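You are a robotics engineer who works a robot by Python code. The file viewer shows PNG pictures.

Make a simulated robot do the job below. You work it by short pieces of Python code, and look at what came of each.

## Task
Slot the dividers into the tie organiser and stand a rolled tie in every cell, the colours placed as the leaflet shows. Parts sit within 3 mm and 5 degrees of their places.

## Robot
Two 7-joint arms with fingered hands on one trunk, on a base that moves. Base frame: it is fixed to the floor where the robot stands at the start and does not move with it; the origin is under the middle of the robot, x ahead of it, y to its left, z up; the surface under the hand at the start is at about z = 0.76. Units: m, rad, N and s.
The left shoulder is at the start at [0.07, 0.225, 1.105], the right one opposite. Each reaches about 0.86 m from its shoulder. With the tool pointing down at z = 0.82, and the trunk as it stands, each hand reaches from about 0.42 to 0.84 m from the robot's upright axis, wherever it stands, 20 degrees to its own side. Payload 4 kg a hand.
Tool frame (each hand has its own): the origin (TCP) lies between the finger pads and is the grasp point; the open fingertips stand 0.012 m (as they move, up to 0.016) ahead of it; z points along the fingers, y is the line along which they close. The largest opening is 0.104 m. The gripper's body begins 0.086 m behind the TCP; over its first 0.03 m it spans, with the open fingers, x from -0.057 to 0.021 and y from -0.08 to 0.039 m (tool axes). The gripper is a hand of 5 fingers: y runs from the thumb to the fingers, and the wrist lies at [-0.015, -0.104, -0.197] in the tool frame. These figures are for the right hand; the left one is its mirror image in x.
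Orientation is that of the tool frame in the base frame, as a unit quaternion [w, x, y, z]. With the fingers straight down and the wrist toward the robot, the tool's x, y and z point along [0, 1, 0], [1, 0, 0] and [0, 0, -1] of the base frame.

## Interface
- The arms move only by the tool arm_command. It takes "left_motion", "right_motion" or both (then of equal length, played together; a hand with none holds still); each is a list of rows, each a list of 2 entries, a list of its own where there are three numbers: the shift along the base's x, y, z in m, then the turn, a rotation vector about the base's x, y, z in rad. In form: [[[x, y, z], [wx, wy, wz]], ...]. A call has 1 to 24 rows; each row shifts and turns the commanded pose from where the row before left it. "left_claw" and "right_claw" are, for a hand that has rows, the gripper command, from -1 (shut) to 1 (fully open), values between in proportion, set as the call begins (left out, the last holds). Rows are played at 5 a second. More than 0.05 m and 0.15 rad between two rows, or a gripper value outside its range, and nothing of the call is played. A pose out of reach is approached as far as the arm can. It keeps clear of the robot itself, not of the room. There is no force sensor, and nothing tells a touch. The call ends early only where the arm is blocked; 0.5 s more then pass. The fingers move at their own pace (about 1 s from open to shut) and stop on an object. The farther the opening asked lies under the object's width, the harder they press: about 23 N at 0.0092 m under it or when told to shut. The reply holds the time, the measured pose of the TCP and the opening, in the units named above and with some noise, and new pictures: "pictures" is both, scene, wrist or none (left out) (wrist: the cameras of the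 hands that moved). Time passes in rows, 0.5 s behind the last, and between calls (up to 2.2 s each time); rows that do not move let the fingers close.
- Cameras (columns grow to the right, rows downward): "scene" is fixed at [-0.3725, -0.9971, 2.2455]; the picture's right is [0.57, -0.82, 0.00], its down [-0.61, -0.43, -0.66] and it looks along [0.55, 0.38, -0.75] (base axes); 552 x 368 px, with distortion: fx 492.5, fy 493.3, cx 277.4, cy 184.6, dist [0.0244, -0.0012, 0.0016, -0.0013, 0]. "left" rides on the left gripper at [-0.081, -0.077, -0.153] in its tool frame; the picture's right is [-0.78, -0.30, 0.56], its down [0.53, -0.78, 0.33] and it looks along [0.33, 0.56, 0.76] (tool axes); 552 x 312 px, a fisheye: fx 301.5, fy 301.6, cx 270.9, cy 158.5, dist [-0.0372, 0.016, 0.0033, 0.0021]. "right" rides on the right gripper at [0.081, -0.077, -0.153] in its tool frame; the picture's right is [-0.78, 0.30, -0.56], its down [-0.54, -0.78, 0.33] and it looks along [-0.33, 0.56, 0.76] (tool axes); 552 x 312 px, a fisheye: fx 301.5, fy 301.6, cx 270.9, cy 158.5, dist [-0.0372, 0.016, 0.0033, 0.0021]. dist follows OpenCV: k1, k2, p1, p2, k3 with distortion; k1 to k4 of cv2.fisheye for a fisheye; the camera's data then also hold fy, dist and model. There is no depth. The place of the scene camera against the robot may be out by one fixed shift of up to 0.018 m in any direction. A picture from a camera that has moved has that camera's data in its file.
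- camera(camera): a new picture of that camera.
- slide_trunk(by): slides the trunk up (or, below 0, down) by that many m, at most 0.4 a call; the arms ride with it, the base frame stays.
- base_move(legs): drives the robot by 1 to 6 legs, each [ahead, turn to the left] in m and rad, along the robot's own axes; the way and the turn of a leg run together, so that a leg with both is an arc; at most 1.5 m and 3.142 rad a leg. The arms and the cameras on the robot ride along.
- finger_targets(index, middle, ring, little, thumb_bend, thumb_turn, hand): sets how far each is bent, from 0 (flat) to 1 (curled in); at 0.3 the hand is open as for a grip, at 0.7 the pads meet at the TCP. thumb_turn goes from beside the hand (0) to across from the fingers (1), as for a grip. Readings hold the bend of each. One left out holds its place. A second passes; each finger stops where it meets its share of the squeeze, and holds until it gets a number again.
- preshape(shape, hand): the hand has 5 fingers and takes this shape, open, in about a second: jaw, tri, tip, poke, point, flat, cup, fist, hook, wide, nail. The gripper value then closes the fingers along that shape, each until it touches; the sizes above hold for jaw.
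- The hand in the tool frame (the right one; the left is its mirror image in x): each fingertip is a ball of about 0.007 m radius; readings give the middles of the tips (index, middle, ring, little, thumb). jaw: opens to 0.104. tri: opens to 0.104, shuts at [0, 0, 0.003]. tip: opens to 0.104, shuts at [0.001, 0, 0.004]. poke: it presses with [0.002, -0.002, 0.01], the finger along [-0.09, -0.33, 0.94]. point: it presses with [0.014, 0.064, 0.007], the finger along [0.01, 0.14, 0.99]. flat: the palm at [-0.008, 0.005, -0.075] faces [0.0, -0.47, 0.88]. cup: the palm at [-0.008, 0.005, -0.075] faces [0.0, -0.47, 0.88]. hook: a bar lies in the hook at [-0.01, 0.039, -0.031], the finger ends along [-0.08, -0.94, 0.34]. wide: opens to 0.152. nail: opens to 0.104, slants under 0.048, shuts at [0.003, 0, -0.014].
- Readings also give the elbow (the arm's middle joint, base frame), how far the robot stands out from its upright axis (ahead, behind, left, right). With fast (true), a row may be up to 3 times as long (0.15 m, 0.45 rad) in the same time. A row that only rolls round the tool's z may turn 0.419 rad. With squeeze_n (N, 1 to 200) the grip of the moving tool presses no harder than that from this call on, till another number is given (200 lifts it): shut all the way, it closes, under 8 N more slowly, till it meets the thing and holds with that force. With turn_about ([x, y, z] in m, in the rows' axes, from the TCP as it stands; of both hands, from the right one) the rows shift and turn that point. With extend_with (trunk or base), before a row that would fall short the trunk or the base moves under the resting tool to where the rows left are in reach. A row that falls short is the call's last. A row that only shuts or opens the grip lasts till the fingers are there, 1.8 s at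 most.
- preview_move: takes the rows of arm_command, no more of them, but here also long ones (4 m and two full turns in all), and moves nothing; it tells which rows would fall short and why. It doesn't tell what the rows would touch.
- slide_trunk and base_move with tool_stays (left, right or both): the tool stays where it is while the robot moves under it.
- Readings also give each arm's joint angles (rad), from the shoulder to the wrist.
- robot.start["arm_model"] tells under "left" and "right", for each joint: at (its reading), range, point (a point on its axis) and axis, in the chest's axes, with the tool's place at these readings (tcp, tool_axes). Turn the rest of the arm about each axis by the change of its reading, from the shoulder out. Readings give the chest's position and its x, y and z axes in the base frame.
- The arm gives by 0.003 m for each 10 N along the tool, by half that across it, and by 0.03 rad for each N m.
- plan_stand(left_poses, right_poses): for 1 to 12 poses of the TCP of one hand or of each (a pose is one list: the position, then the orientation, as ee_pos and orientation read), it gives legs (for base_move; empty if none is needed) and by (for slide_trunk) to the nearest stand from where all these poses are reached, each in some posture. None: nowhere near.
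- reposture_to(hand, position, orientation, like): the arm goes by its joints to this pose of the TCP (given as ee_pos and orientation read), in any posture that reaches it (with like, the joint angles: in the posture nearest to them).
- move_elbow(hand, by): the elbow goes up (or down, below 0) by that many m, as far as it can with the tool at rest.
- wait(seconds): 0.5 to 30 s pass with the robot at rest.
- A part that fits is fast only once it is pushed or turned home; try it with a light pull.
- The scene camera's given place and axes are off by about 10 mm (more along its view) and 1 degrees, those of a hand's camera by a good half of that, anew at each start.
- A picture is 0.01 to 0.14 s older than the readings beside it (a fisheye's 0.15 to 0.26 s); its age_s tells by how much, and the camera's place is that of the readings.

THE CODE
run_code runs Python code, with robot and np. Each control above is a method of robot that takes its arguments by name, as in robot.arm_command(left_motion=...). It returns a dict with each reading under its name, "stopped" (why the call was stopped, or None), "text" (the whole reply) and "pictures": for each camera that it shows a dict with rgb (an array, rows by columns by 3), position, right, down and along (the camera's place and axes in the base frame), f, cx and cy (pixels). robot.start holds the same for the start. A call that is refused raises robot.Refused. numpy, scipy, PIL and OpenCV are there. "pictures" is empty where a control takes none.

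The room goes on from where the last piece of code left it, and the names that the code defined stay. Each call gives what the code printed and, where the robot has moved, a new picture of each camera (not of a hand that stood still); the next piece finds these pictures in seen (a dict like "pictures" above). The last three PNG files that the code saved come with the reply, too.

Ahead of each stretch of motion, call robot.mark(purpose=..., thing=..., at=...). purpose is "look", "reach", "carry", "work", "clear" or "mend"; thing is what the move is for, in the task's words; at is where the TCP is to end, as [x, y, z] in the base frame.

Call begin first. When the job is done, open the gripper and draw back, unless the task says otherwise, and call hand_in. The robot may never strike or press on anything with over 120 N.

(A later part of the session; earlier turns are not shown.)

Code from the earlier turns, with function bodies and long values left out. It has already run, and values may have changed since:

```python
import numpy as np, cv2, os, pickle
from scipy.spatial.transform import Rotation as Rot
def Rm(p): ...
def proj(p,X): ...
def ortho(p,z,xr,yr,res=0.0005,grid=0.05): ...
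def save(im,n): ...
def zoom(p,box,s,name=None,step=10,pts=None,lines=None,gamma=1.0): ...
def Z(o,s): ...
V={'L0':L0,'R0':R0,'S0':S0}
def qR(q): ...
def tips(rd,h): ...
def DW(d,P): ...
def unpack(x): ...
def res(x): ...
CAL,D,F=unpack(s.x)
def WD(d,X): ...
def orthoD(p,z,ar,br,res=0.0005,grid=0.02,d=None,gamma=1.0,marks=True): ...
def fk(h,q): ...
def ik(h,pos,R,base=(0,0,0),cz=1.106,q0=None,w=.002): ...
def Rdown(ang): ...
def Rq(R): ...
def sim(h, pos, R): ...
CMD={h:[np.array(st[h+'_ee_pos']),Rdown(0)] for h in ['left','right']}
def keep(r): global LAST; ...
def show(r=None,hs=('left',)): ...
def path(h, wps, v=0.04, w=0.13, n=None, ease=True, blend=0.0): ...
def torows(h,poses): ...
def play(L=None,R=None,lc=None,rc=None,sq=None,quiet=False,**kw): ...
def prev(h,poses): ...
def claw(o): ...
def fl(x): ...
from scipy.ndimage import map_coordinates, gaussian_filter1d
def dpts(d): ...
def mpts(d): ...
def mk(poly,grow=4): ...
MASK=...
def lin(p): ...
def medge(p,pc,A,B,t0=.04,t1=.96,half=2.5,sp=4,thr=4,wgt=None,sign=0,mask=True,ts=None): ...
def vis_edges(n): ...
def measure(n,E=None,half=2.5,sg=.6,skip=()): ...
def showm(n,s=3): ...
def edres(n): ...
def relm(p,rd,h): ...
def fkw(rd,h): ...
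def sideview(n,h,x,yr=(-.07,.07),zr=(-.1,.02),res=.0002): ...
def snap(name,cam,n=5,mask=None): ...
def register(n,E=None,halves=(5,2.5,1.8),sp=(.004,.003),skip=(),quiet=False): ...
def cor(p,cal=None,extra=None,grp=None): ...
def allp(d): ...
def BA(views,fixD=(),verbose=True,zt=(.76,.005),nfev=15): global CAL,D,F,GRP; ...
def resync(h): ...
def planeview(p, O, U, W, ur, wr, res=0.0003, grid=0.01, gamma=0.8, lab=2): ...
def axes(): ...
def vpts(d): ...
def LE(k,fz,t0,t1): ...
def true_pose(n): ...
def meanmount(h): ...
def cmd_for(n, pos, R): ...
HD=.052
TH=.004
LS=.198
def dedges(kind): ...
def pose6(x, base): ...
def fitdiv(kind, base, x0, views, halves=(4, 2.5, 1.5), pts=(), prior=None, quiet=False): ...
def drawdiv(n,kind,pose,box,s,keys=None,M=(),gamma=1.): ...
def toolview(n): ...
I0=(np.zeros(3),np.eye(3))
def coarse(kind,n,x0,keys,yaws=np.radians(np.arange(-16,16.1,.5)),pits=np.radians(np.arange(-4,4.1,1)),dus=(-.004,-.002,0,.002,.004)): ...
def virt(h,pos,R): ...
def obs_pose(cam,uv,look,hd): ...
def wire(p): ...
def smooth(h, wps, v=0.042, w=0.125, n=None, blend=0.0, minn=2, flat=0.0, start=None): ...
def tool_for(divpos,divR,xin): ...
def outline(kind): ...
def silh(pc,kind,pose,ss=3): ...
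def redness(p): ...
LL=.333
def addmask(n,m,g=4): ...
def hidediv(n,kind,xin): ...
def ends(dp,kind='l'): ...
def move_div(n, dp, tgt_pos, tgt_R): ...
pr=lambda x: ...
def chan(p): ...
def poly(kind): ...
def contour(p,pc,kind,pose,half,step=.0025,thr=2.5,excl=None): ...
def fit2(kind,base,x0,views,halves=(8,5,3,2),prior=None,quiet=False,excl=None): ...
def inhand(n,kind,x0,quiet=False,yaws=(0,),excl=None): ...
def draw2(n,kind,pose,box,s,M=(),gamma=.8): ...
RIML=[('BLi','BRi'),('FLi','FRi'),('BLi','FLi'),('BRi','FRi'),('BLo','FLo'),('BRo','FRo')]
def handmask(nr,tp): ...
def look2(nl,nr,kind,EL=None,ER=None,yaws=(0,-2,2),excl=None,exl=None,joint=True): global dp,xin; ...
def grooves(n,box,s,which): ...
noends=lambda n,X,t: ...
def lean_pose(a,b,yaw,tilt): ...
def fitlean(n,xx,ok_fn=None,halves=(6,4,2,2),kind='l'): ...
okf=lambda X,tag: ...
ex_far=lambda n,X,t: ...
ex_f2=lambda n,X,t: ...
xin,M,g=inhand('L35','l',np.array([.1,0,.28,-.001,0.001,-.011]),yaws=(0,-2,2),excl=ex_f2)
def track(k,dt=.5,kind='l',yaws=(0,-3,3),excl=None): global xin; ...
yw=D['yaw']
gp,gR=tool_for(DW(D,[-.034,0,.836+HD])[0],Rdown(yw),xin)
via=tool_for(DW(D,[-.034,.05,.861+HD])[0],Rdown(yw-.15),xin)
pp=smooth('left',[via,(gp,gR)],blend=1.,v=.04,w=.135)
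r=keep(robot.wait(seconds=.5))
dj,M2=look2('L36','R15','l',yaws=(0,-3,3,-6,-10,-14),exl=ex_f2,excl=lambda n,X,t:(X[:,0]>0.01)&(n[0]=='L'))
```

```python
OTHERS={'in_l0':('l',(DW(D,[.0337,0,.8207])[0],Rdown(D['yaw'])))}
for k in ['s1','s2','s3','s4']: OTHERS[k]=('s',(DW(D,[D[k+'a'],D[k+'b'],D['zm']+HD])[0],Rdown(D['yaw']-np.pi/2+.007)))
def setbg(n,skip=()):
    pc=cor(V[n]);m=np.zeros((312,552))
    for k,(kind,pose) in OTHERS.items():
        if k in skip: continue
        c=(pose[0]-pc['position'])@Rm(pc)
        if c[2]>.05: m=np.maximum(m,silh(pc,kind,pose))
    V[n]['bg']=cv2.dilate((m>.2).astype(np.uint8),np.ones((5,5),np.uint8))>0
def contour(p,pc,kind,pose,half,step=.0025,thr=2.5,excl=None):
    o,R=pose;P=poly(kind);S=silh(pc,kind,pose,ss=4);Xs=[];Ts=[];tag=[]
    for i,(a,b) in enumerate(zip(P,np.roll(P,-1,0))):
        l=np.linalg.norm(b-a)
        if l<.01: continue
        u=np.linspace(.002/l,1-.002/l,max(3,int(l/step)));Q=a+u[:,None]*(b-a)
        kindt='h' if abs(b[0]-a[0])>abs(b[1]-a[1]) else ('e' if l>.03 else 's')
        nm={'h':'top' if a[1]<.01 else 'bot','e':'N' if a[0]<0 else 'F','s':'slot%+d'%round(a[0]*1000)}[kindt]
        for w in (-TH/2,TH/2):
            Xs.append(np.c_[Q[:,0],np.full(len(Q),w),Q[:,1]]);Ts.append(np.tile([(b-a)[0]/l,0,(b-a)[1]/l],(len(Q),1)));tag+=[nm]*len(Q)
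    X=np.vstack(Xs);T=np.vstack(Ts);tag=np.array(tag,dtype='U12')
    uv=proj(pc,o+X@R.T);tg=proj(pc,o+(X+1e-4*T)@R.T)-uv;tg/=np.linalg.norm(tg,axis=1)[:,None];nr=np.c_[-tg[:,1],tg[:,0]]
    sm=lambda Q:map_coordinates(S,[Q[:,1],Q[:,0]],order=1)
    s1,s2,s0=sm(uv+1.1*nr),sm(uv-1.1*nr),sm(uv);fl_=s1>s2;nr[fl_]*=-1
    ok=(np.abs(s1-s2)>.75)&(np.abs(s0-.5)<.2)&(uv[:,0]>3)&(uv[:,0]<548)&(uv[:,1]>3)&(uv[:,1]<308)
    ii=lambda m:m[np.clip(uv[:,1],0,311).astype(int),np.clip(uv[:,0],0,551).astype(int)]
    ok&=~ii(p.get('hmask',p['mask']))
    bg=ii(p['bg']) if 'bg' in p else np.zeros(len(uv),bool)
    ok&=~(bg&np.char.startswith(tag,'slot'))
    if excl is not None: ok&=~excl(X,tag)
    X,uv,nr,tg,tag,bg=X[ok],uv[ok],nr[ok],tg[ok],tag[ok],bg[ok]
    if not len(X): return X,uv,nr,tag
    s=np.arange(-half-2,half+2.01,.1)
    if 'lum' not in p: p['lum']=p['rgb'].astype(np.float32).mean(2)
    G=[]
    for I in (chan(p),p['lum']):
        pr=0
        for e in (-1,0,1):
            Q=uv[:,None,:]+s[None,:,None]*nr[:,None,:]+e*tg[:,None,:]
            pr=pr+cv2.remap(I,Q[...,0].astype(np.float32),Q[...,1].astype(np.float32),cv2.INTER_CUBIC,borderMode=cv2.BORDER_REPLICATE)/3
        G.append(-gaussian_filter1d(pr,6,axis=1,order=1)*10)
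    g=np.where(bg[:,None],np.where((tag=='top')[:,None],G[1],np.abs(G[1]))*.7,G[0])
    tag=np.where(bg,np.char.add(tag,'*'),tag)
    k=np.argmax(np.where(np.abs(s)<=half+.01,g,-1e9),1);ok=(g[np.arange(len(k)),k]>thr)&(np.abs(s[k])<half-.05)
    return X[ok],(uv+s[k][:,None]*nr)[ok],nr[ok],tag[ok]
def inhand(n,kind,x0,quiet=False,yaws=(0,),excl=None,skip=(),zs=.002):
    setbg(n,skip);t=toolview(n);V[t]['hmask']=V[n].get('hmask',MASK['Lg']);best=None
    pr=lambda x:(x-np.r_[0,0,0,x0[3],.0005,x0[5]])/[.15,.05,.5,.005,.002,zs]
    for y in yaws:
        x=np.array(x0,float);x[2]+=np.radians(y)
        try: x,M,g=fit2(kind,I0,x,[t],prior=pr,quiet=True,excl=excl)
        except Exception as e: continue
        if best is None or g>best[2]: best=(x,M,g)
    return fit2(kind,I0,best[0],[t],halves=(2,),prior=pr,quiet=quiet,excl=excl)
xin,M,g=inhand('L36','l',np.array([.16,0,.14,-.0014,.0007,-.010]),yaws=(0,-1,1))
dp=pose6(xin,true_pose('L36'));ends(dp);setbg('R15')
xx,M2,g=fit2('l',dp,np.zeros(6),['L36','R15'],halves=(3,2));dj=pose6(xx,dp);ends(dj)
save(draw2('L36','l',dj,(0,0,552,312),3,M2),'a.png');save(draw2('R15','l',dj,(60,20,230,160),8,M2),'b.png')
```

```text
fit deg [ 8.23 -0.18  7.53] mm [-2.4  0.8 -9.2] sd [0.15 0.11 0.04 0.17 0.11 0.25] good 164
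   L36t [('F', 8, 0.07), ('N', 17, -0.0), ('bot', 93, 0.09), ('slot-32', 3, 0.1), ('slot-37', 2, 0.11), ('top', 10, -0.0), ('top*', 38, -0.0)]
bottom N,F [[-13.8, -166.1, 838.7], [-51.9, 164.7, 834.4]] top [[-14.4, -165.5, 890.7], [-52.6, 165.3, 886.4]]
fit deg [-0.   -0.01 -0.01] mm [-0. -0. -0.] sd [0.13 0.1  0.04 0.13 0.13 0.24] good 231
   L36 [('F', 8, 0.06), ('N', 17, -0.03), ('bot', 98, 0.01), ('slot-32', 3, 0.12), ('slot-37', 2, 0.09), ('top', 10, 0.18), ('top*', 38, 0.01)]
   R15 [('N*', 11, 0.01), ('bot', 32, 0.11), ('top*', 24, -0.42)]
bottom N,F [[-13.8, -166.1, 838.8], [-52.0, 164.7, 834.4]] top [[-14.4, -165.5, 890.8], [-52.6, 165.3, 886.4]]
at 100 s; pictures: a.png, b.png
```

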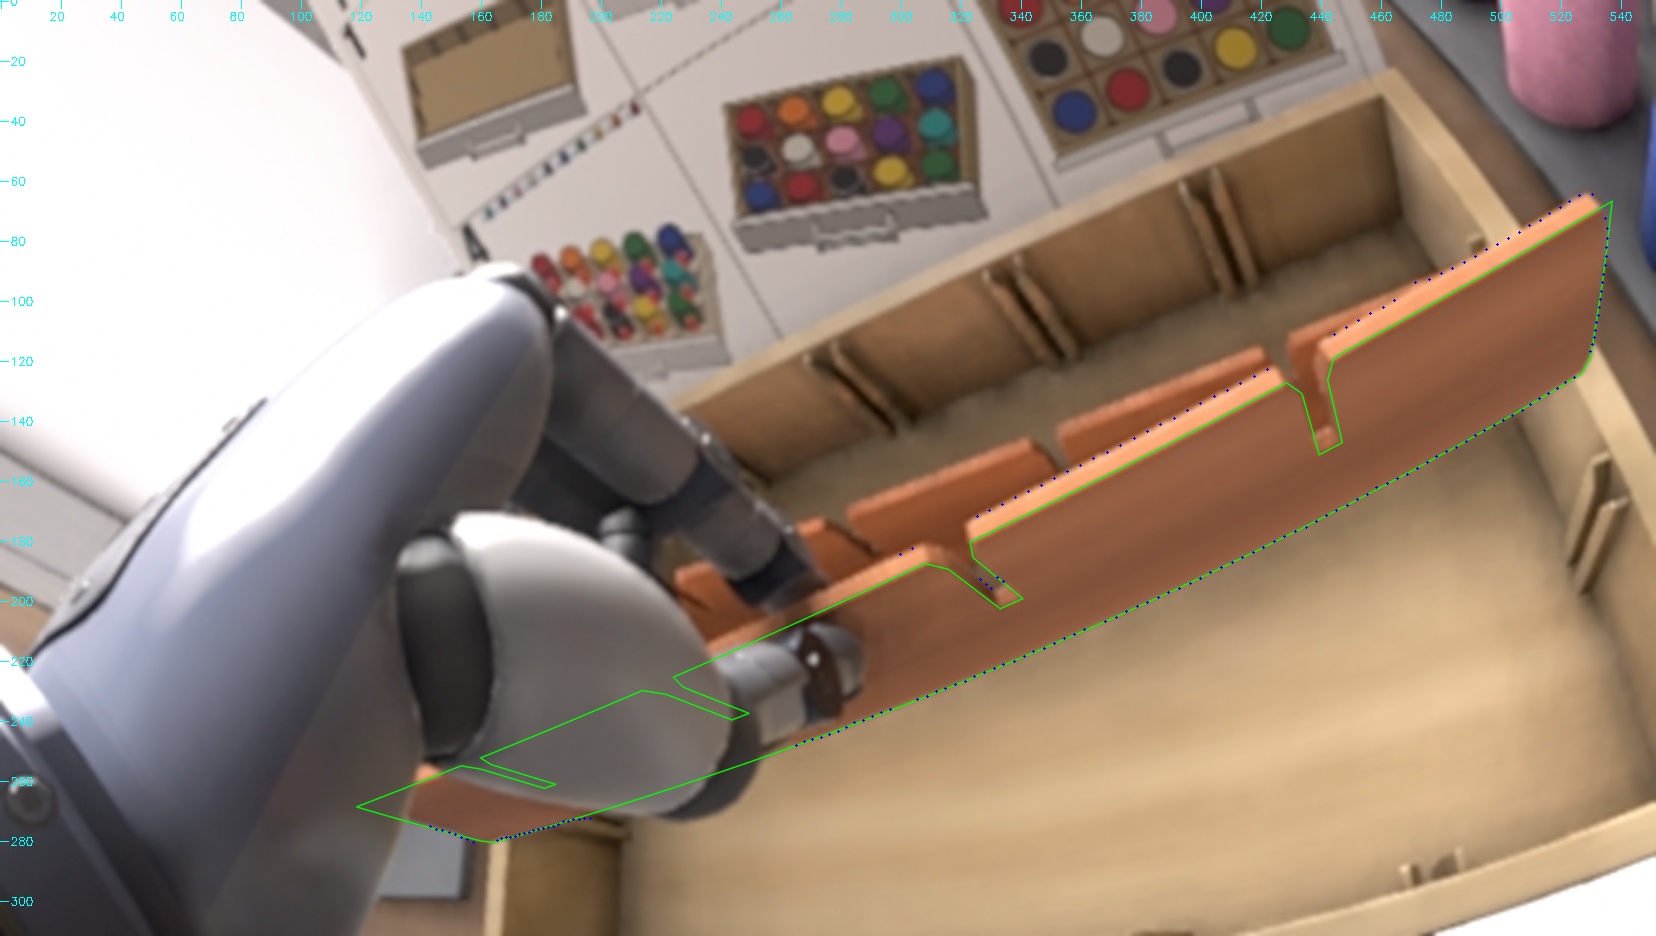

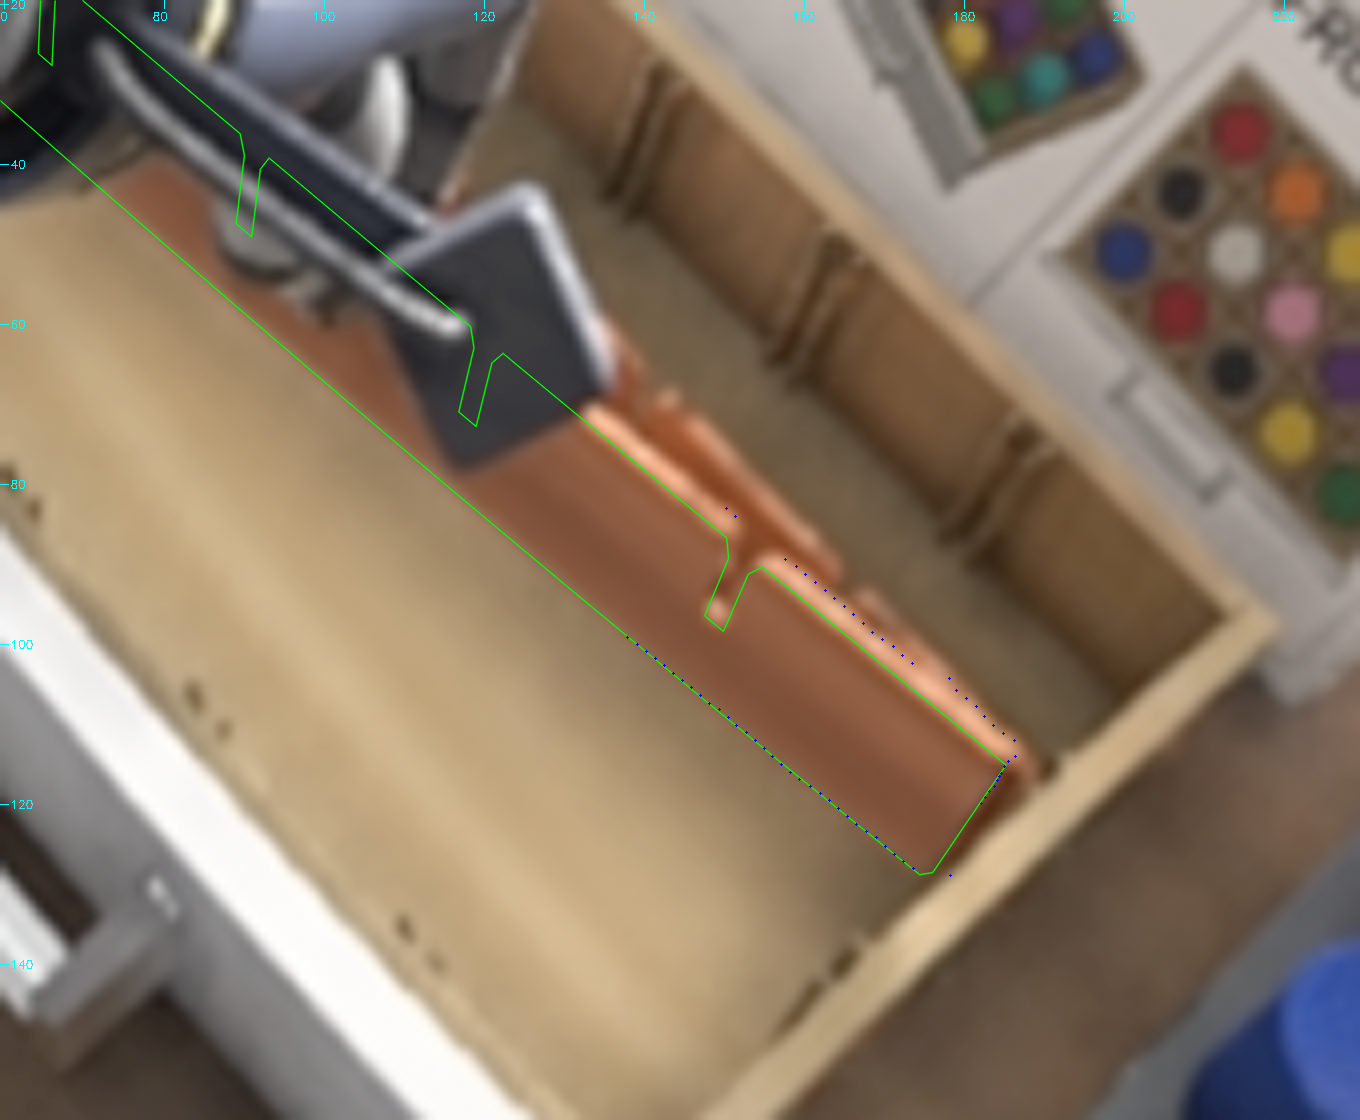

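```python
def look2(nl,nr,kind,EL=None,ER=None,yaws=(0,-2,2),excl=None,exl=None,joint=True,skip=()):
    global xin,dp
    snap(nl,'left',n=6,mask='Lg');snap(nr,'right',n=6,mask='Ro')
    V[nl]['hmask']=MASK['Lg']
    xin,M,g=inhand(nl,kind,xin,yaws=yaws,excl=exl,skip=skip);hidediv(nl,kind,xin)
    register(nl,E=EL or RIML,sp=(.003,.002))
    tp=true_pose(nl);dp=pose6(xin,tp)
    addmask(nr,handmask(nr,tp),2);V[nr]['hmask']=V[nr]['mask'].copy();addmask(nr,silh(cor(V[nr]),kind,dp),5)
    V[nr]['ex']=V['R5']['ex'].copy();register(nr,E=ER or RIML+[('PLf','PRf'),('PLb','PRb')],sp=(.003,.002),halves=(2.5,1.8),quiet=True);setbg(nr,skip);setbg(nl,skip)
    print('left only:',end=' ');ends(dp,kind)
    if joint:
        xx,M2,g=fit2(kind,dp,np.zeros(6),[nl,nr],halves=(3,2),excl=excl);dj=pose6(xx,dp);print('both:',end=' ');ends(dj,kind);return dj,M2
    return dp,M
cp,cR=move_div('L36',dj,DW(D,[-.034,0,.829+HD])[0],Rdown(D['yaw']))
robot.mark(purpose='carry',thing='long divider',at=fl(cp))
r=play(L=smooth('left',[(cp,cR)],n=6));print(r['left_fingertips'])
dj,M2=look2('L37','R16','l')
save(np.hstack([grooves('L37',(130,230,230,312),8,[('L',-.034)]),grooves('L37',(460,100,552,182),8,[('R',-.034)])]),'c.png')
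```

```text
left D [-0.0348  0.001   0.8716] err mm [-0.6 -0.2  0.3] rot mrad [-6.  1.  1.] open 0.0 q [ 1.65  0.35 -1.83  2.05  0.88 -1.8   2.19] stopped None t 101.2
[[-0.0016, 0.0059, 0.0036], [0.0091, -0.0018, -0.0589], [0.0246, -0.0038, -0.0654], [0.0372, -0.0061, -0.0714], [-0.001, -0.0065, 0.0021]]
fit deg [ 8.17 -0.16  6.57] mm [-2.2  0.9 -9.2] sd [0.14 0.1  0.04 0.13 0.11 0.23] good 177
   L37t [('F', 9, 0.1), ('N', 16, 0.0), ('bot', 96, -0.0), ('slot-104', 4, -0.56), ('slot-32', 5, 0.61), ('slot-37', 4, 0.19), ('slot-99', 3, -0.09), ('top', 13, 0.11), ('top*', 35, 0.01)]
L37 ex [ 3.8  1.6 -1.4  2.2  0.9  0.2] sd [1.8 2.3 1.7 0.3 0.3 0.2]
L37 [('BLi-BRi', 46, 0.13), ('FLi-FRi', 35, -0.06), ('BLi-FLi', 4, 0.22), ('BRi-FRi', 30, 0.01), ('BLo-FLo', 4, 0.12), ('BRo-FRo', 31, -0.07)]
left only: bottom N,F [[-30.9, -166.8, 828.9], [-37.3, 166.2, 828.9]] top [[-31.1, -166.8, 880.9], [-37.6, 166.2, 880.9]]
fit deg [ 0.03 -0.   -0.02] mm [-0.1  0.   0.1] sd [0.13 0.1  0.04 0.11 0.12 0.22] good 265
   L37 [('F', 9, 0.06), ('N', 16, -0.0), ('bot', 105, -0.0), ('slot-104', 4, -0.7), ('slot-32', 3, 0.75), ('slot-37', 4, -0.03), ('slot-99', 3, 0.04), ('top', 13, 0.2), ('top*', 36, -0.02)]
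   R16 [('N', 12, -0.32), ('N*', 2, 1.37), ('bot', 37, -0.0), ('slot-104', 3, 0.03), ('slot-99', 3, 1.48), ('top*', 28, -0.31)]
both: bottom N,F [[-30.8, -166.9, 828.8], [-37.4, 166.1, 828.8]] top [[-31.0, -166.9, 880.8], [-37.6, 166.1, 880.8]]
at 101 s; pictures: scene, left, c.png
```

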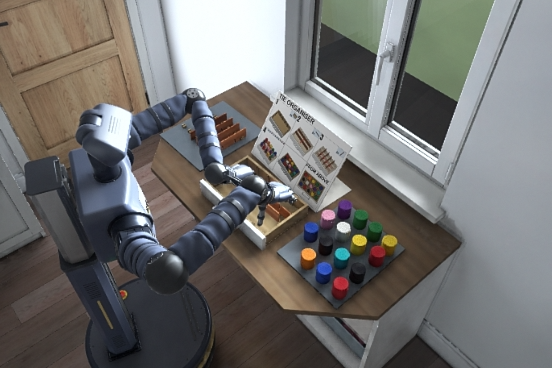

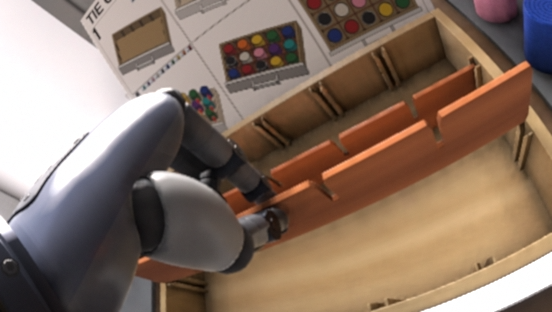

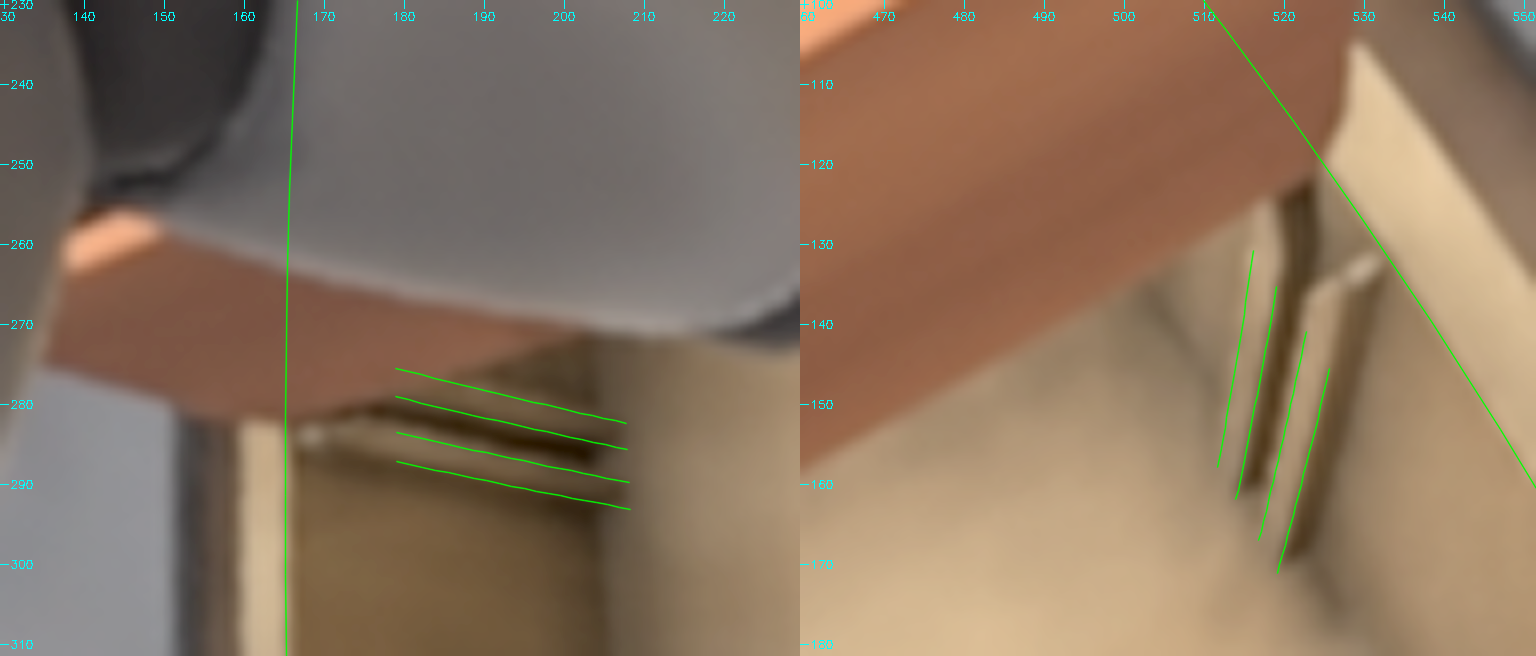

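```python
cp,cR=move_div('L37',dj,DW(D,[-.0341,0.0002,.827+HD])[0],Rdown(D['yaw']))
robot.mark(purpose='carry',thing='long divider',at=fl(cp+[0,0,-.058]))
r=play(L=smooth('left',[(cp,cR)],n=3))
dj,M2=look2('L38','R17','l',yaws=(0,))
def offs(dj,kind,c):
    L=(LL if kind=='l' else LS)/2;o,R=dj;B=WD(D,[o+R@[u,0,HD] for u in (-L,L)])
    i=0 if kind=='l' else 1
    return B[:,i]-c,B[:,1-i].mean(),B[:,2]
lat,lon,zz=offs(dj,'l',-.034);print(lat,lon,zz)
if np.abs(lat).max()<.0016 and abs(lon)<.0015:
    cp,cR=move_div('L38',dj,DW(D,[-.034,0.0002,dj[0][2]])[0],Rdown(D['yaw']))
    r=play(L=[(cp+[0,0,-z],cR) for z in (.002,.005,.009,.014,.02)])
    dj,M2=look2('L39','R18','l',yaws=(0,))
```

```text
left D [-0.0348  0.002   0.8692] err mm [-0.7  0.2 -0.3] rot mrad [-2. -0.  1.] open 0.0 q [ 1.65  0.36 -1.84  2.06  0.87 -1.78  2.18] stopped None t 102.0
fit deg [ 8.24 -0.15  6.39] mm [-2.2  0.9 -9.1] sd [0.15 0.1  0.03 0.11 0.1  0.23] good 182
   L38t [('F', 9, 0.08), ('N', 16, 0.01), ('bot', 100, 0.01), ('slot-104', 4, -0.95), ('slot-32', 5, 0.1), ('slot-37', 5, 0.2), ('slot-99', 4, -0.0), ('top', 12, 0.06), ('top*', 35, 0.01)]
L38 ex [ 2.6  1.8  2.5  2.7 -0.2  1.7] sd [1.8 2.4 1.7 0.3 0.3 0.2]
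L38 [('BLi-BRi', 45, 0.1), ('FLi-FRi', 35, -0.05), ('BLi-FLi', 4, 0.19), ('BRi-FRi', 30, 0.0), ('BLo-FLo', 4, 0.11), ('BRo-FRo', 32, -0.06)]
left only: bottom N,F [[-32.2, -166.2, 828.2], [-34.1, 166.8, 827.8]] top [[-32.2, -166.1, 880.2], [-34.2, 166.9, 879.8]]
fit deg [ 0.01 -0.03 -0.  ] mm [-0.   0.   0.1] sd [0.13 0.1  0.03 0.1  0.12 0.22] good 266
   L38 [('F', 9, 0.06), ('N', 16, 0.02), ('bot', 100, 0.08), ('slot-104', 4, -0.94), ('slot-32', 4, 0.17), ('slot-37', 4, 0.11), ('slot-99', 4, 0.02), ('top', 12, 0.08), ('top*', 36, 0.01)]
   R17 [('N', 13, -0.33), ('N*', 4, 1.45), ('bot', 38, -0.11), ('slot-104', 3, 0.45), ('slot-99', 5, 1.36), ('top*', 31, -0.1)]
both: bottom N,F [[-32.1, -166.2, 828.2], [-34.1, 166.8, 827.6]] top [[-32.2, -166.1, 880.2], [-34.1, 166.9, 879.6]]
[ 0.0019 -0.0001] 0.0002779063235483492 [0.8282 0.8276]
at 102 s; pictures: scene
```

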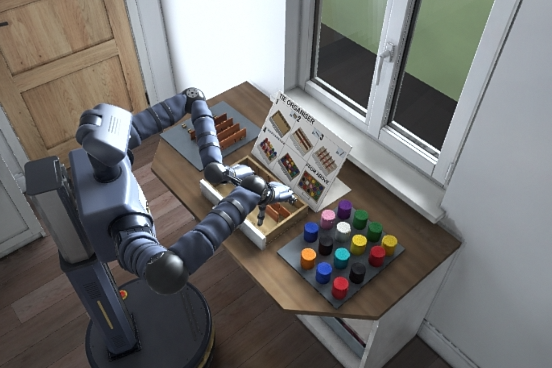

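```python
cp,cR=move_div('L38',dj,DW(D,[-.034,0.0002,dj[0][2]])[0],Rdown(D['yaw']))
r=play(L=[(cp+[0,0,-z],cR) for z in (.0005,.003,.006,.010,.015,.021)])
dj,M2=look2('L39','R18','l',yaws=(0,),excl=noends,exl=noends)
save(np.hstack([grooves('L39',(130,230,230,312),8,[('L',-.034)]),grooves('L39',(460,90,552,172),8,[('R',-.034)])]),'c.png')
```

```text
left D [-0.0347  0.0006  0.8505] err mm [-0.1 -1.2  2. ] rot mrad [-7. -1. -6.] open 0.0 q [ 1.61  0.36 -1.87  2.05  0.81 -1.76  2.19] stopped None t 103.6
fit deg [7.8  3.36 5.75] mm [-3.4  0.8 -8.6] sd [0.17 0.49 0.21 0.2  0.3  0.77] good 168
   L39t [('bot', 100, -0.0), ('slot-104', 8, -0.39), ('slot-32', 5, 0.02), ('slot-37', 5, 0.07), ('slot-99', 5, -0.11), ('top', 48, 0.0)]
L39 ex [ 3.3  1.2 -2.2  2.3 -1.   2.4] sd [1.7 2.3 1.7 0.2 0.3 0.2]
L39 [('BLi-BRi', 47, 0.1), ('FLi-FRi', 38, -0.05), ('BLi-FLi', 4, 0.26), ('BRi-FRi', 37, 0.0), ('BLo-FLo', 4, 0.06), ('BRo-FRo', 33, -0.08)]
left only: bottom N,F [[-32.8, -164.7, 798.6], [-35.4, 167.7, 818.8]] top [[-33.2, -167.9, 850.5], [-35.8, 164.5, 870.7]]
fit deg [ 0.11  0.16 -0.07] mm [ 0.  -0.  -0.2] sd [0.15 0.39 0.21 0.16 0.37 0.64] good 235
   L39 [('bot', 103, 0.01), ('slot-104', 8, -0.25), ('slot-32', 6, 0.58), ('slot-37', 5, 0.1), ('slot-99', 5, -0.22), ('top', 33, 0.01), ('top*', 11, -0.01)]
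   R18 [('bot', 35, 0.01), ('slot-104', 4, 0.03), ('slot-99', 7, 1.15), ('top', 30, -0.18)]
both: bottom N,F [[-32.7, -164.6, 798.4], [-35.7, 167.8, 819.5]] top [[-33.0, -167.9, 850.3], [-36.0, 164.5, 871.3]]
at 104 s; pictures: scene, left, c.png
```

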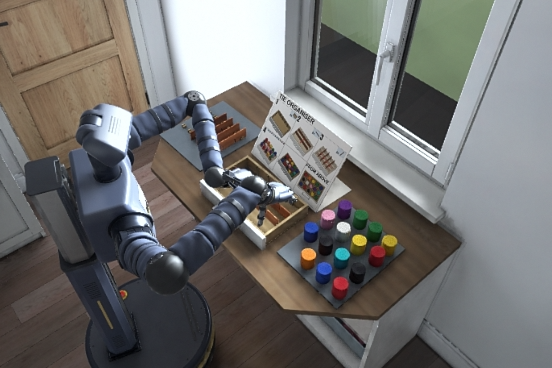

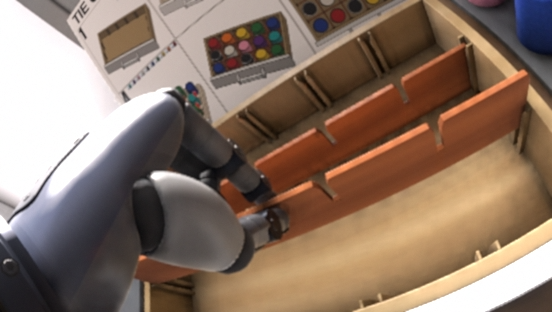

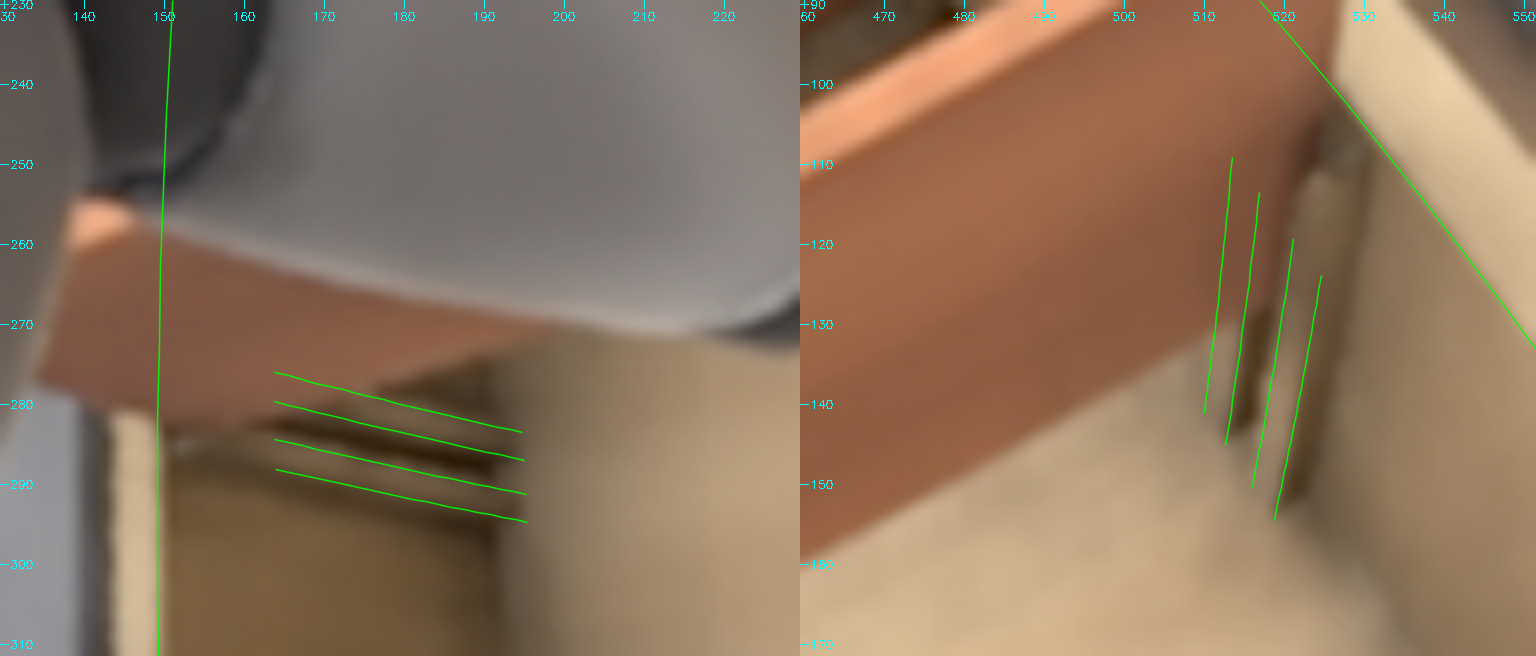

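```python
Rw=Rdown(D['yaw']-.002)
c1=move_div('L39',dj,DW(D,[-.0336,-.0002,.8165+HD])[0],Rw@Rot.from_rotvec([0,.035,0]).as_matrix())
c2=move_div('L39',dj,DW(D,[-.0336,-.0002,.8135+HD])[0],Rw)
robot.mark(purpose='mend',thing='long divider',at=fl(c2[0]))
r=play(L=smooth('left',[c1],n=3)+smooth('left',[c2],n=4,start=c1))
dj,M2=look2('L40','R19','l',yaws=(0,),excl=noends,exl=noends)
save(np.hstack([grooves('L40',(130,230,230,312),8,[('L',-.034)]),grooves('L40',(460,90,552,172),8,[('R',-.034)])]),'c.png')
```

```text
left D [-0.0357  0.0022  0.8528] err mm [-1.7 -0.  -0.2] rot mrad [ 3. -1. -6.] open 0.0 q [ 1.63  0.4  -1.86  2.09  0.81 -1.72  2.2 ] stopped None t 105.5
fit deg [7.56 6.19 5.1 ] mm [-3.8  0.4 -9.5] sd [0.18 0.47 0.2  0.23 0.32 0.79] good 159
   L40t [('bot', 95, 0.0), ('slot-104', 8, -0.1), ('slot-32', 8, 0.88), ('slot-37', 5, 0.4), ('slot-99', 5, -0.29), ('top', 46, -0.01)]
L40 ex [ 0.7 -2.5 -2.4  2.8  1.5  1.8] sd [2.3 2.7 2.  1.3 1.  1.1]
L40 [('BLi-BRi', 47, -0.03), ('BRi-FRi', 37, -0.02), ('BRo-FRo', 38, 0.01)]
left only: bottom N,F [[-34.2, -164.1, 803.5], [-37.8, 168.4, 820.8]] top [[-34.3, -166.8, 855.4], [-37.9, 165.7, 872.7]]
fit deg [-0.14  0.4  -0.27] mm [-0.2 -0.4 -0.6] sd [0.16 0.4  0.22 0.18 0.41 0.69] good 215
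   L40 [('bot', 98, -0.08), ('slot-104', 7, 0.02), ('slot-32', 8, 0.69), ('slot-37', 5, 0.32), ('slot-99', 5, -0.22), ('top', 41, 0.09), ('top*', 9, 0.08)]
   R19 [('bot', 41, 0.4), ('slot-104', 5, 0.81), ('slot-99', 7, 0.39), ('top', 37, -1.01)]
both: bottom N,F [[-33.7, -163.9, 803.0], [-38.8, 168.5, 822.6]] top [[-33.9, -166.9, 854.9], [-39.1, 165.4, 874.5]]
at 105 s; pictures: scene, left, c.png
```

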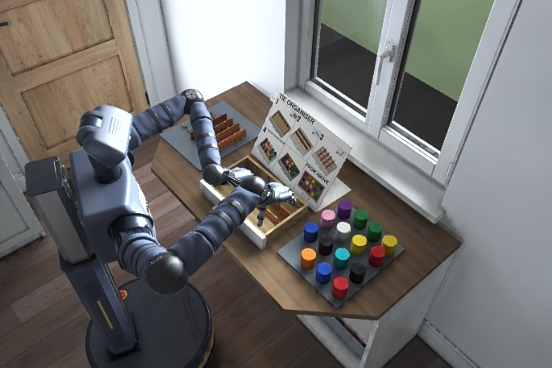

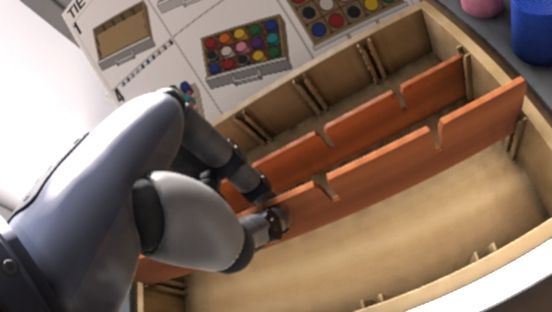

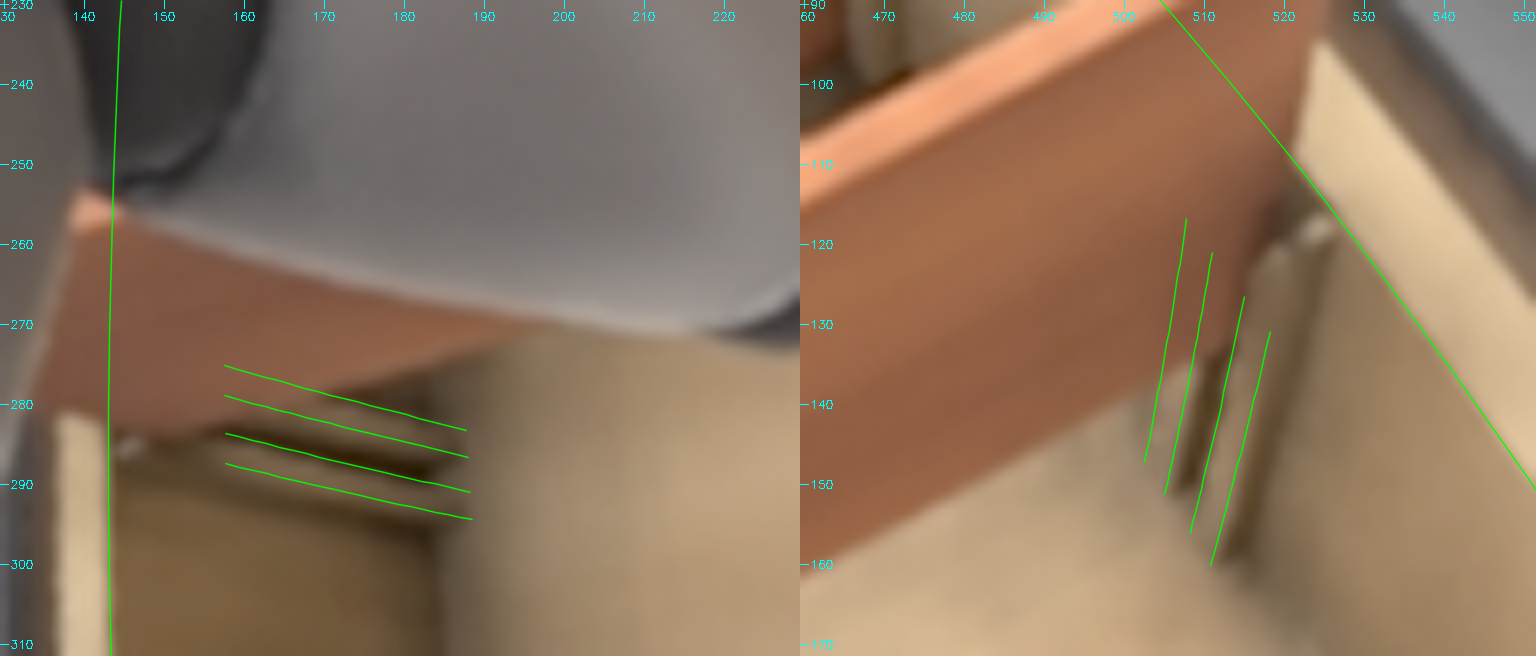

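```python
V['L40']['ex']=V['L39']['ex'].copy();register('L40',E=RIML,sp=(.003,.002),halves=(4,2.5,1.8))
for n in ['L38','L39','L40']:
    x,M,g=inhand(n,'l',np.array([.14,{'L38':0,'L39':.055,'L40':.1}[n],.1,-.003,.0008,-.009]),quiet=True,excl=lambda n,X,t:(t=='N')&(X[:,2]>.015)|(t=='F')&(X[:,2]>.04));d_=pose6(x,true_pose(n));ends(d_);print('  tcp',WD(D,true_pose(n)[0]),np.degrees(x[:3]))
xin=x;dj=d_
ea,eb,ez=axes()
save(np.hstack([planeview(cor(V[n]),DW(D,[0,D['B']-.004,0])[0],ea,ez,(-.06,-.01),(.785,.85),res=.0001,grid=.005) for n in ['L38','L39','L40']]),'a.png')
save(np.hstack([zoom(V[n],(135,265,175,300),13,gamma=.6) for n in ['L38','L39','L40']]),'b.png')
```

```text
L40 ex [ 2.8 -0.  -2.7  4.2  0.5  1.3] sd [1.9 2.3 1.7 0.2 0.3 0.3]
L40 [('BLi-BRi', 47, 0.09), ('FLi-FRi', 39, -0.05), ('BLi-FLi', 4, 0.28), ('BRi-FRi', 39, -0.01), ('BRo-FRo', 38, -0.06)]
bottom N,F [[-32.1, -166.1, 828.1], [-34.0, 166.9, 827.7]] top [[-32.1, -166.1, 880.1], [-34.1, 166.9, 879.7]]
  tcp [[-0.0331  0.0026  0.8708]] [ 8.2177 -0.162   6.3908]
bottom N,F [[-33.1, -164.8, 799.2], [-35.4, 167.6, 819.2]] top [[-33.6, -167.9, 851.1], [-35.8, 164.5, 871.1]]
  tcp [[-0.0344  0.0017  0.852 ]] [7.7674 3.3179 5.8109]
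bottom N,F [[-33.5, -164.7, 804.0], [-35.7, 167.9, 819.7]] top [[-33.6, -167.2, 856.0], [-35.8, 165.4, 871.6]]
  tcp [[-0.0339  0.0022  0.8539]] [7.4642 5.8102 5.2938]
at 105 s; pictures: a.png, b.png
```

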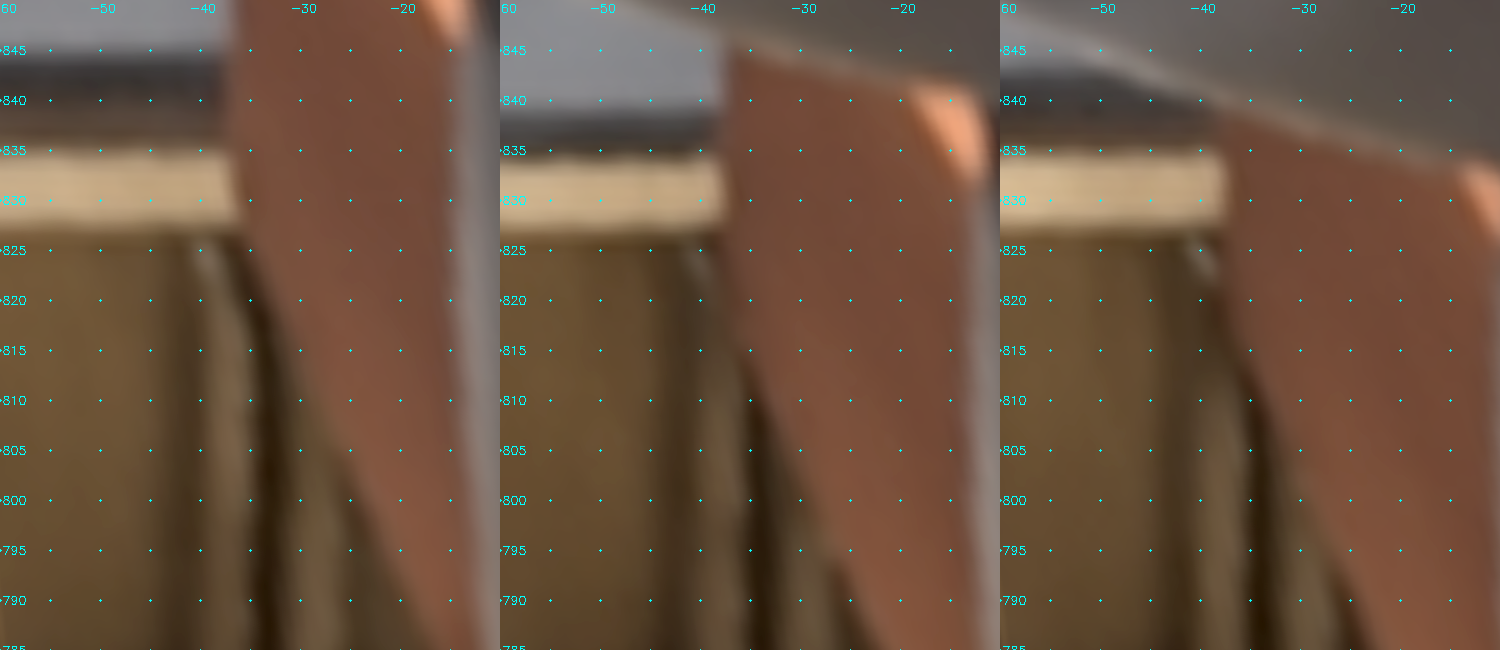

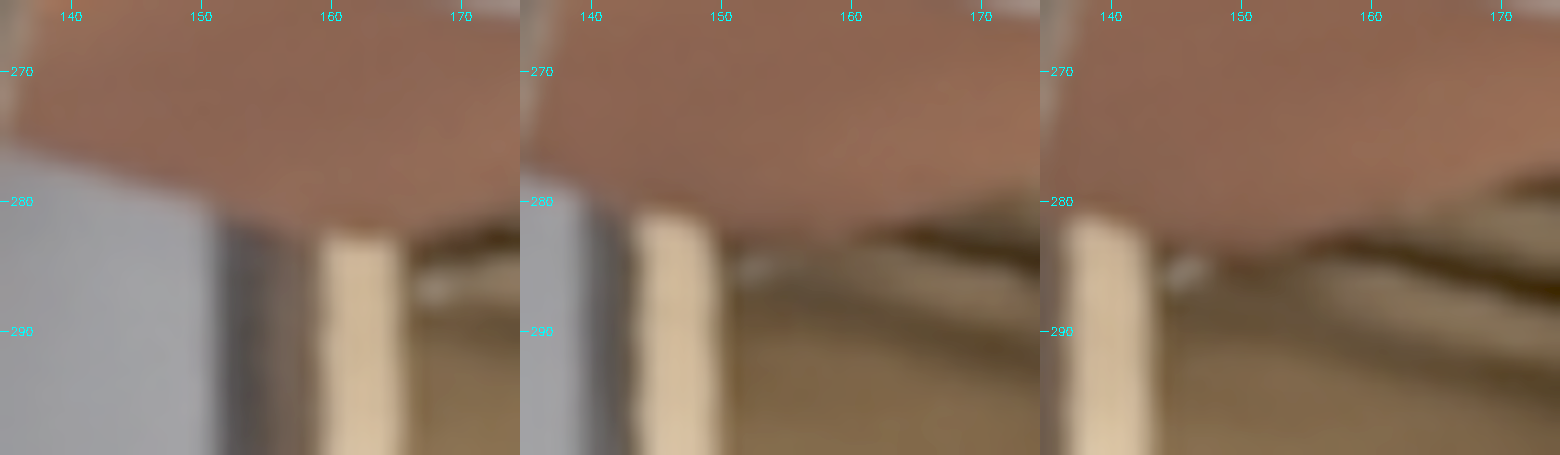

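```python
cp,cR=CMD['left'];o=dj[0]+dj[1]@[0,0,.013]
Rz=Rot.from_rotvec([0,0,-.018]).as_matrix()
c1=(o+Rz@(cp-o)+.0016*ea-.0008*eb+[0,0,.001],Rz@cR)
Rp=Rot.from_rotvec(-.047*ea).as_matrix()
c2=(c1[0]+(Rp-np.eye(3))@(c1[0]-o)+[0,0,-.003],Rp@c1[1])
robot.mark(purpose='mend',thing='long divider',at=fl(c2[0]))
r=play(L=smooth('left',[c1],n=3)+smooth('left',[c2],n=4,start=c1))
exe=lambda n,X,t:np.char.startswith(t,'N')&(X[:,2]>.015)|np.char.startswith(t,'F')&(X[:,2]>.03)
def look2(nl,nr,kind,EL=None,ER=None,yaws=(0,-2,2),excl=None,exl=None,joint=True,skip=(),ex0=None):
    global xin,dp
    snap(nl,'left',n=6,mask='Lg');snap(nr,'right',n=6,mask='Ro')
    V[nl]['hmask']=MASK['Lg']
    if ex0 is not None: V[nl]['ex']=np.array(ex0)
    xin,M,g=inhand(nl,kind,xin,yaws=yaws,excl=exl,skip=skip);hidediv(nl,kind,xin)
    register(nl,E=EL or RIML,sp=(.003,.002),halves=(5,4,2.5,1.8))
    tp=true_pose(nl);dp=pose6(xin,tp)
    addmask(nr,handmask(nr,tp),2);V[nr]['hmask']=V[nr]['mask'].copy();addmask(nr,silh(cor(V[nr]),kind,dp),5)
    V[nr]['ex']=V['R5']['ex'].copy();register(nr,E=ER or RIML+[('PLf','PRf'),('PLb','PRb')],sp=(.003,.002),halves=(2.5,1.8),quiet=True);setbg(nr,skip);setbg(nl,skip)
    print('left only:',end=' ');ends(dp,kind)
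    if joint:
        xx,M2,g=fit2(kind,dp,np.zeros(6),[nl,nr],halves=(3,2),excl=excl);dj=pose6(xx,dp);print('both:',end=' ');ends(dj,kind);return dj,M2
    return dp,M
dj,M2=look2('L41','R20','l',yaws=(0,1.5),excl=exe,exl=exe,ex0=V['L40']['ex'])
save(np.hstack([planeview(cor(V[n]),DW(D,[0,D['B']-.004,0])[0],ea,ez,(-.06,-.01),(.785,.85),res=.0001,grid=.005) for n in ['L40','L41']]),'a.png')
```

```text
left D [-0.0318  0.0018  0.8505] err mm [ 0.6 -0.2 -0.4] rot mrad [ 2.  0. -4.] open 0.0 q [ 1.61  0.44 -1.86  2.11  0.76 -1.68  2.21] stopped None t 107.0
fit deg [9.23 4.82 4.46] mm [ -3.    0.4 -10.1] sd [0.18 0.28 0.13 0.18 0.29 0.66] good 173
   L41t [('N', 4, -0.04), ('bot', 110, 0.03), ('slot-104', 7, -0.08), ('slot-32', 8, 0.38), ('slot-37', 5, 0.89), ('slot-99', 5, -0.03), ('top', 15, 0.04), ('top*', 33, -0.01)]
L41 ex [ 4.7 -1.7 -3.1  2.1 -0.1 -0.9] sd [2.4 2.6 1.7 0.2 0.4 0.4]
L41 [('BLi-BRi', 47, -0.0), ('FLi-FRi', 38, -0.01), ('BRi-FRi', 35, -0.09), ('BRo-FRo', 37, 0.08)]
left only: bottom N,F [[-33.6, -165.7, 812.1], [-34.3, 167.2, 805.7]] top [[-32.2, -164.8, 864.0], [-32.9, 168.2, 857.7]]
fit deg [ 0.03  0.02 -0.01] mm [-0.1  0.1  0.1] sd [0.16 0.27 0.16 0.14 0.42 0.68] good 277
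   L41 [('N', 5, -0.14), ('bot', 107, -0.02), ('slot-104', 8, -0.26), ('slot-32', 7, 0.69), ('slot-37', 5, 0.55), ('slot-99', 5, 0.09), ('top', 16, 0.05), ('top*', 33, -0.01)]
   R20 [('N', 6, -0.18), ('bot', 49, 0.09), ('slot-104', 3, 0.75), ('slot-99', 7, 0.58), ('top', 40, -0.42), ('top*', 1, -0.31)]
both: bottom N,F [[-33.5, -165.9, 811.9], [-34.3, 167.1, 805.7]] top [[-32.0, -164.9, 863.8], [-32.8, 168.0, 857.6]]
at 107 s; pictures: scene, a.png
```

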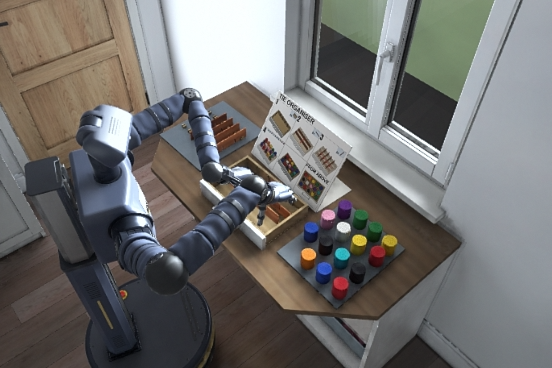

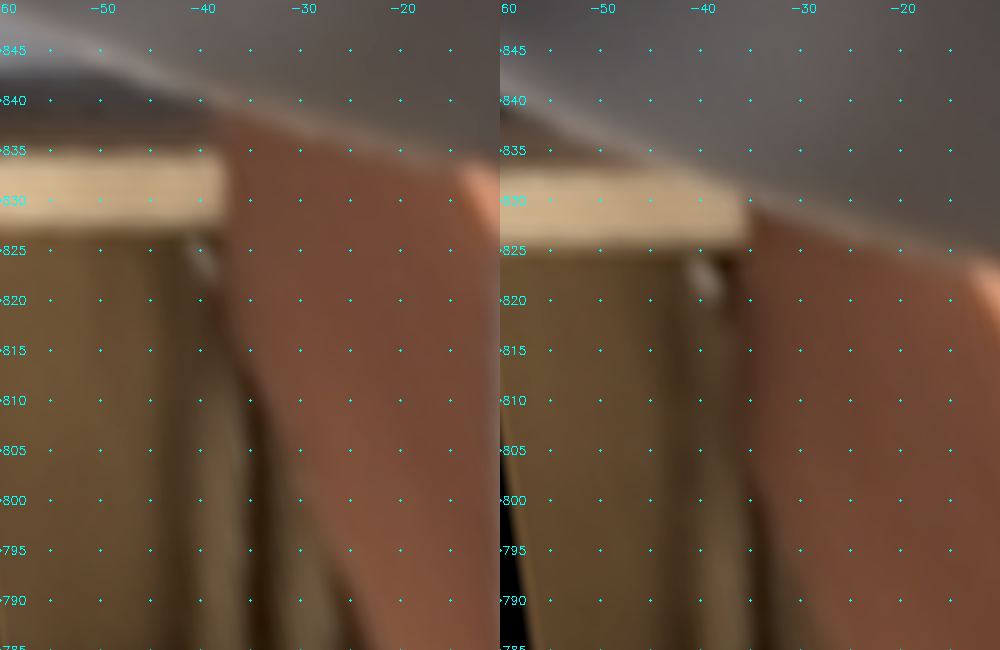

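```python
import inspect
print(OTHERS)
tp_,tR_=move_div('L41',dj,DW(D,[-.034,0,.8205])[0],Rdown(yw))
print(WD(D,[CMD['left'][0],tp_]).round(4), np.degrees(Rot.from_matrix(tR_@CMD['left'][1].T).as_rotvec()).round(2))
ends(dj,'l')
```

```text
{'in_l0': ('l', (array([ 0.6222, -0.228 ,  0.8207]), array([[ 0.2202,  0.9755,  0.    ],
       [ 0.9755, -0.2202,  0.    ],
       [ 0.    ,  0.    , -1.    ]]))), 's1': ('s', (array([0.774 , 0.0642, 0.8208]), array([[ 0.977 , -0.2134,  0.    ],
       [-0.2134, -0.977 ,  0.    ],
       [ 0.    ,  0.    , -1.    ]]))), 's2': ('s', (array([0.7843, 0.1095, 0.8208]), array([[ 0.977 , -0.2134,  0.    ],
       [-0.2134, -0.977 ,  0.    ],
       [ 0.    ,  0.    , -1.    ]]))), 's3': ('s', (array([0.7943, 0.154 , 0.8208]), array([[ 0.977 , -0.2134,  0.    ],
       [-0.2134, -0.977 ,  0.    ],
       [ 0.    ,  0.    , -1.    ]]))), 's4': ('s', (array([0.8044, 0.1987, 0.8208]), array([[ 0.977 , -0.2134,  0.    ],
       [-0.2134, -0.977 ,  0.    ],
       [ 0.    ,  0.    , -1.    ]])))}
[[-0.0324  0.0019  0.8509]
 [-0.0337  0.0005  0.8107]] [ 0.68 -1.83 -0.11]
bottom N,F [[-33.5, -165.9, 811.9], [-34.3, 167.1, 805.7]] top [[-32.0, -164.9, 863.8], [-32.8, 168.0, 857.6]]
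at 107 s; pictures: none, as the robot has not moved
```

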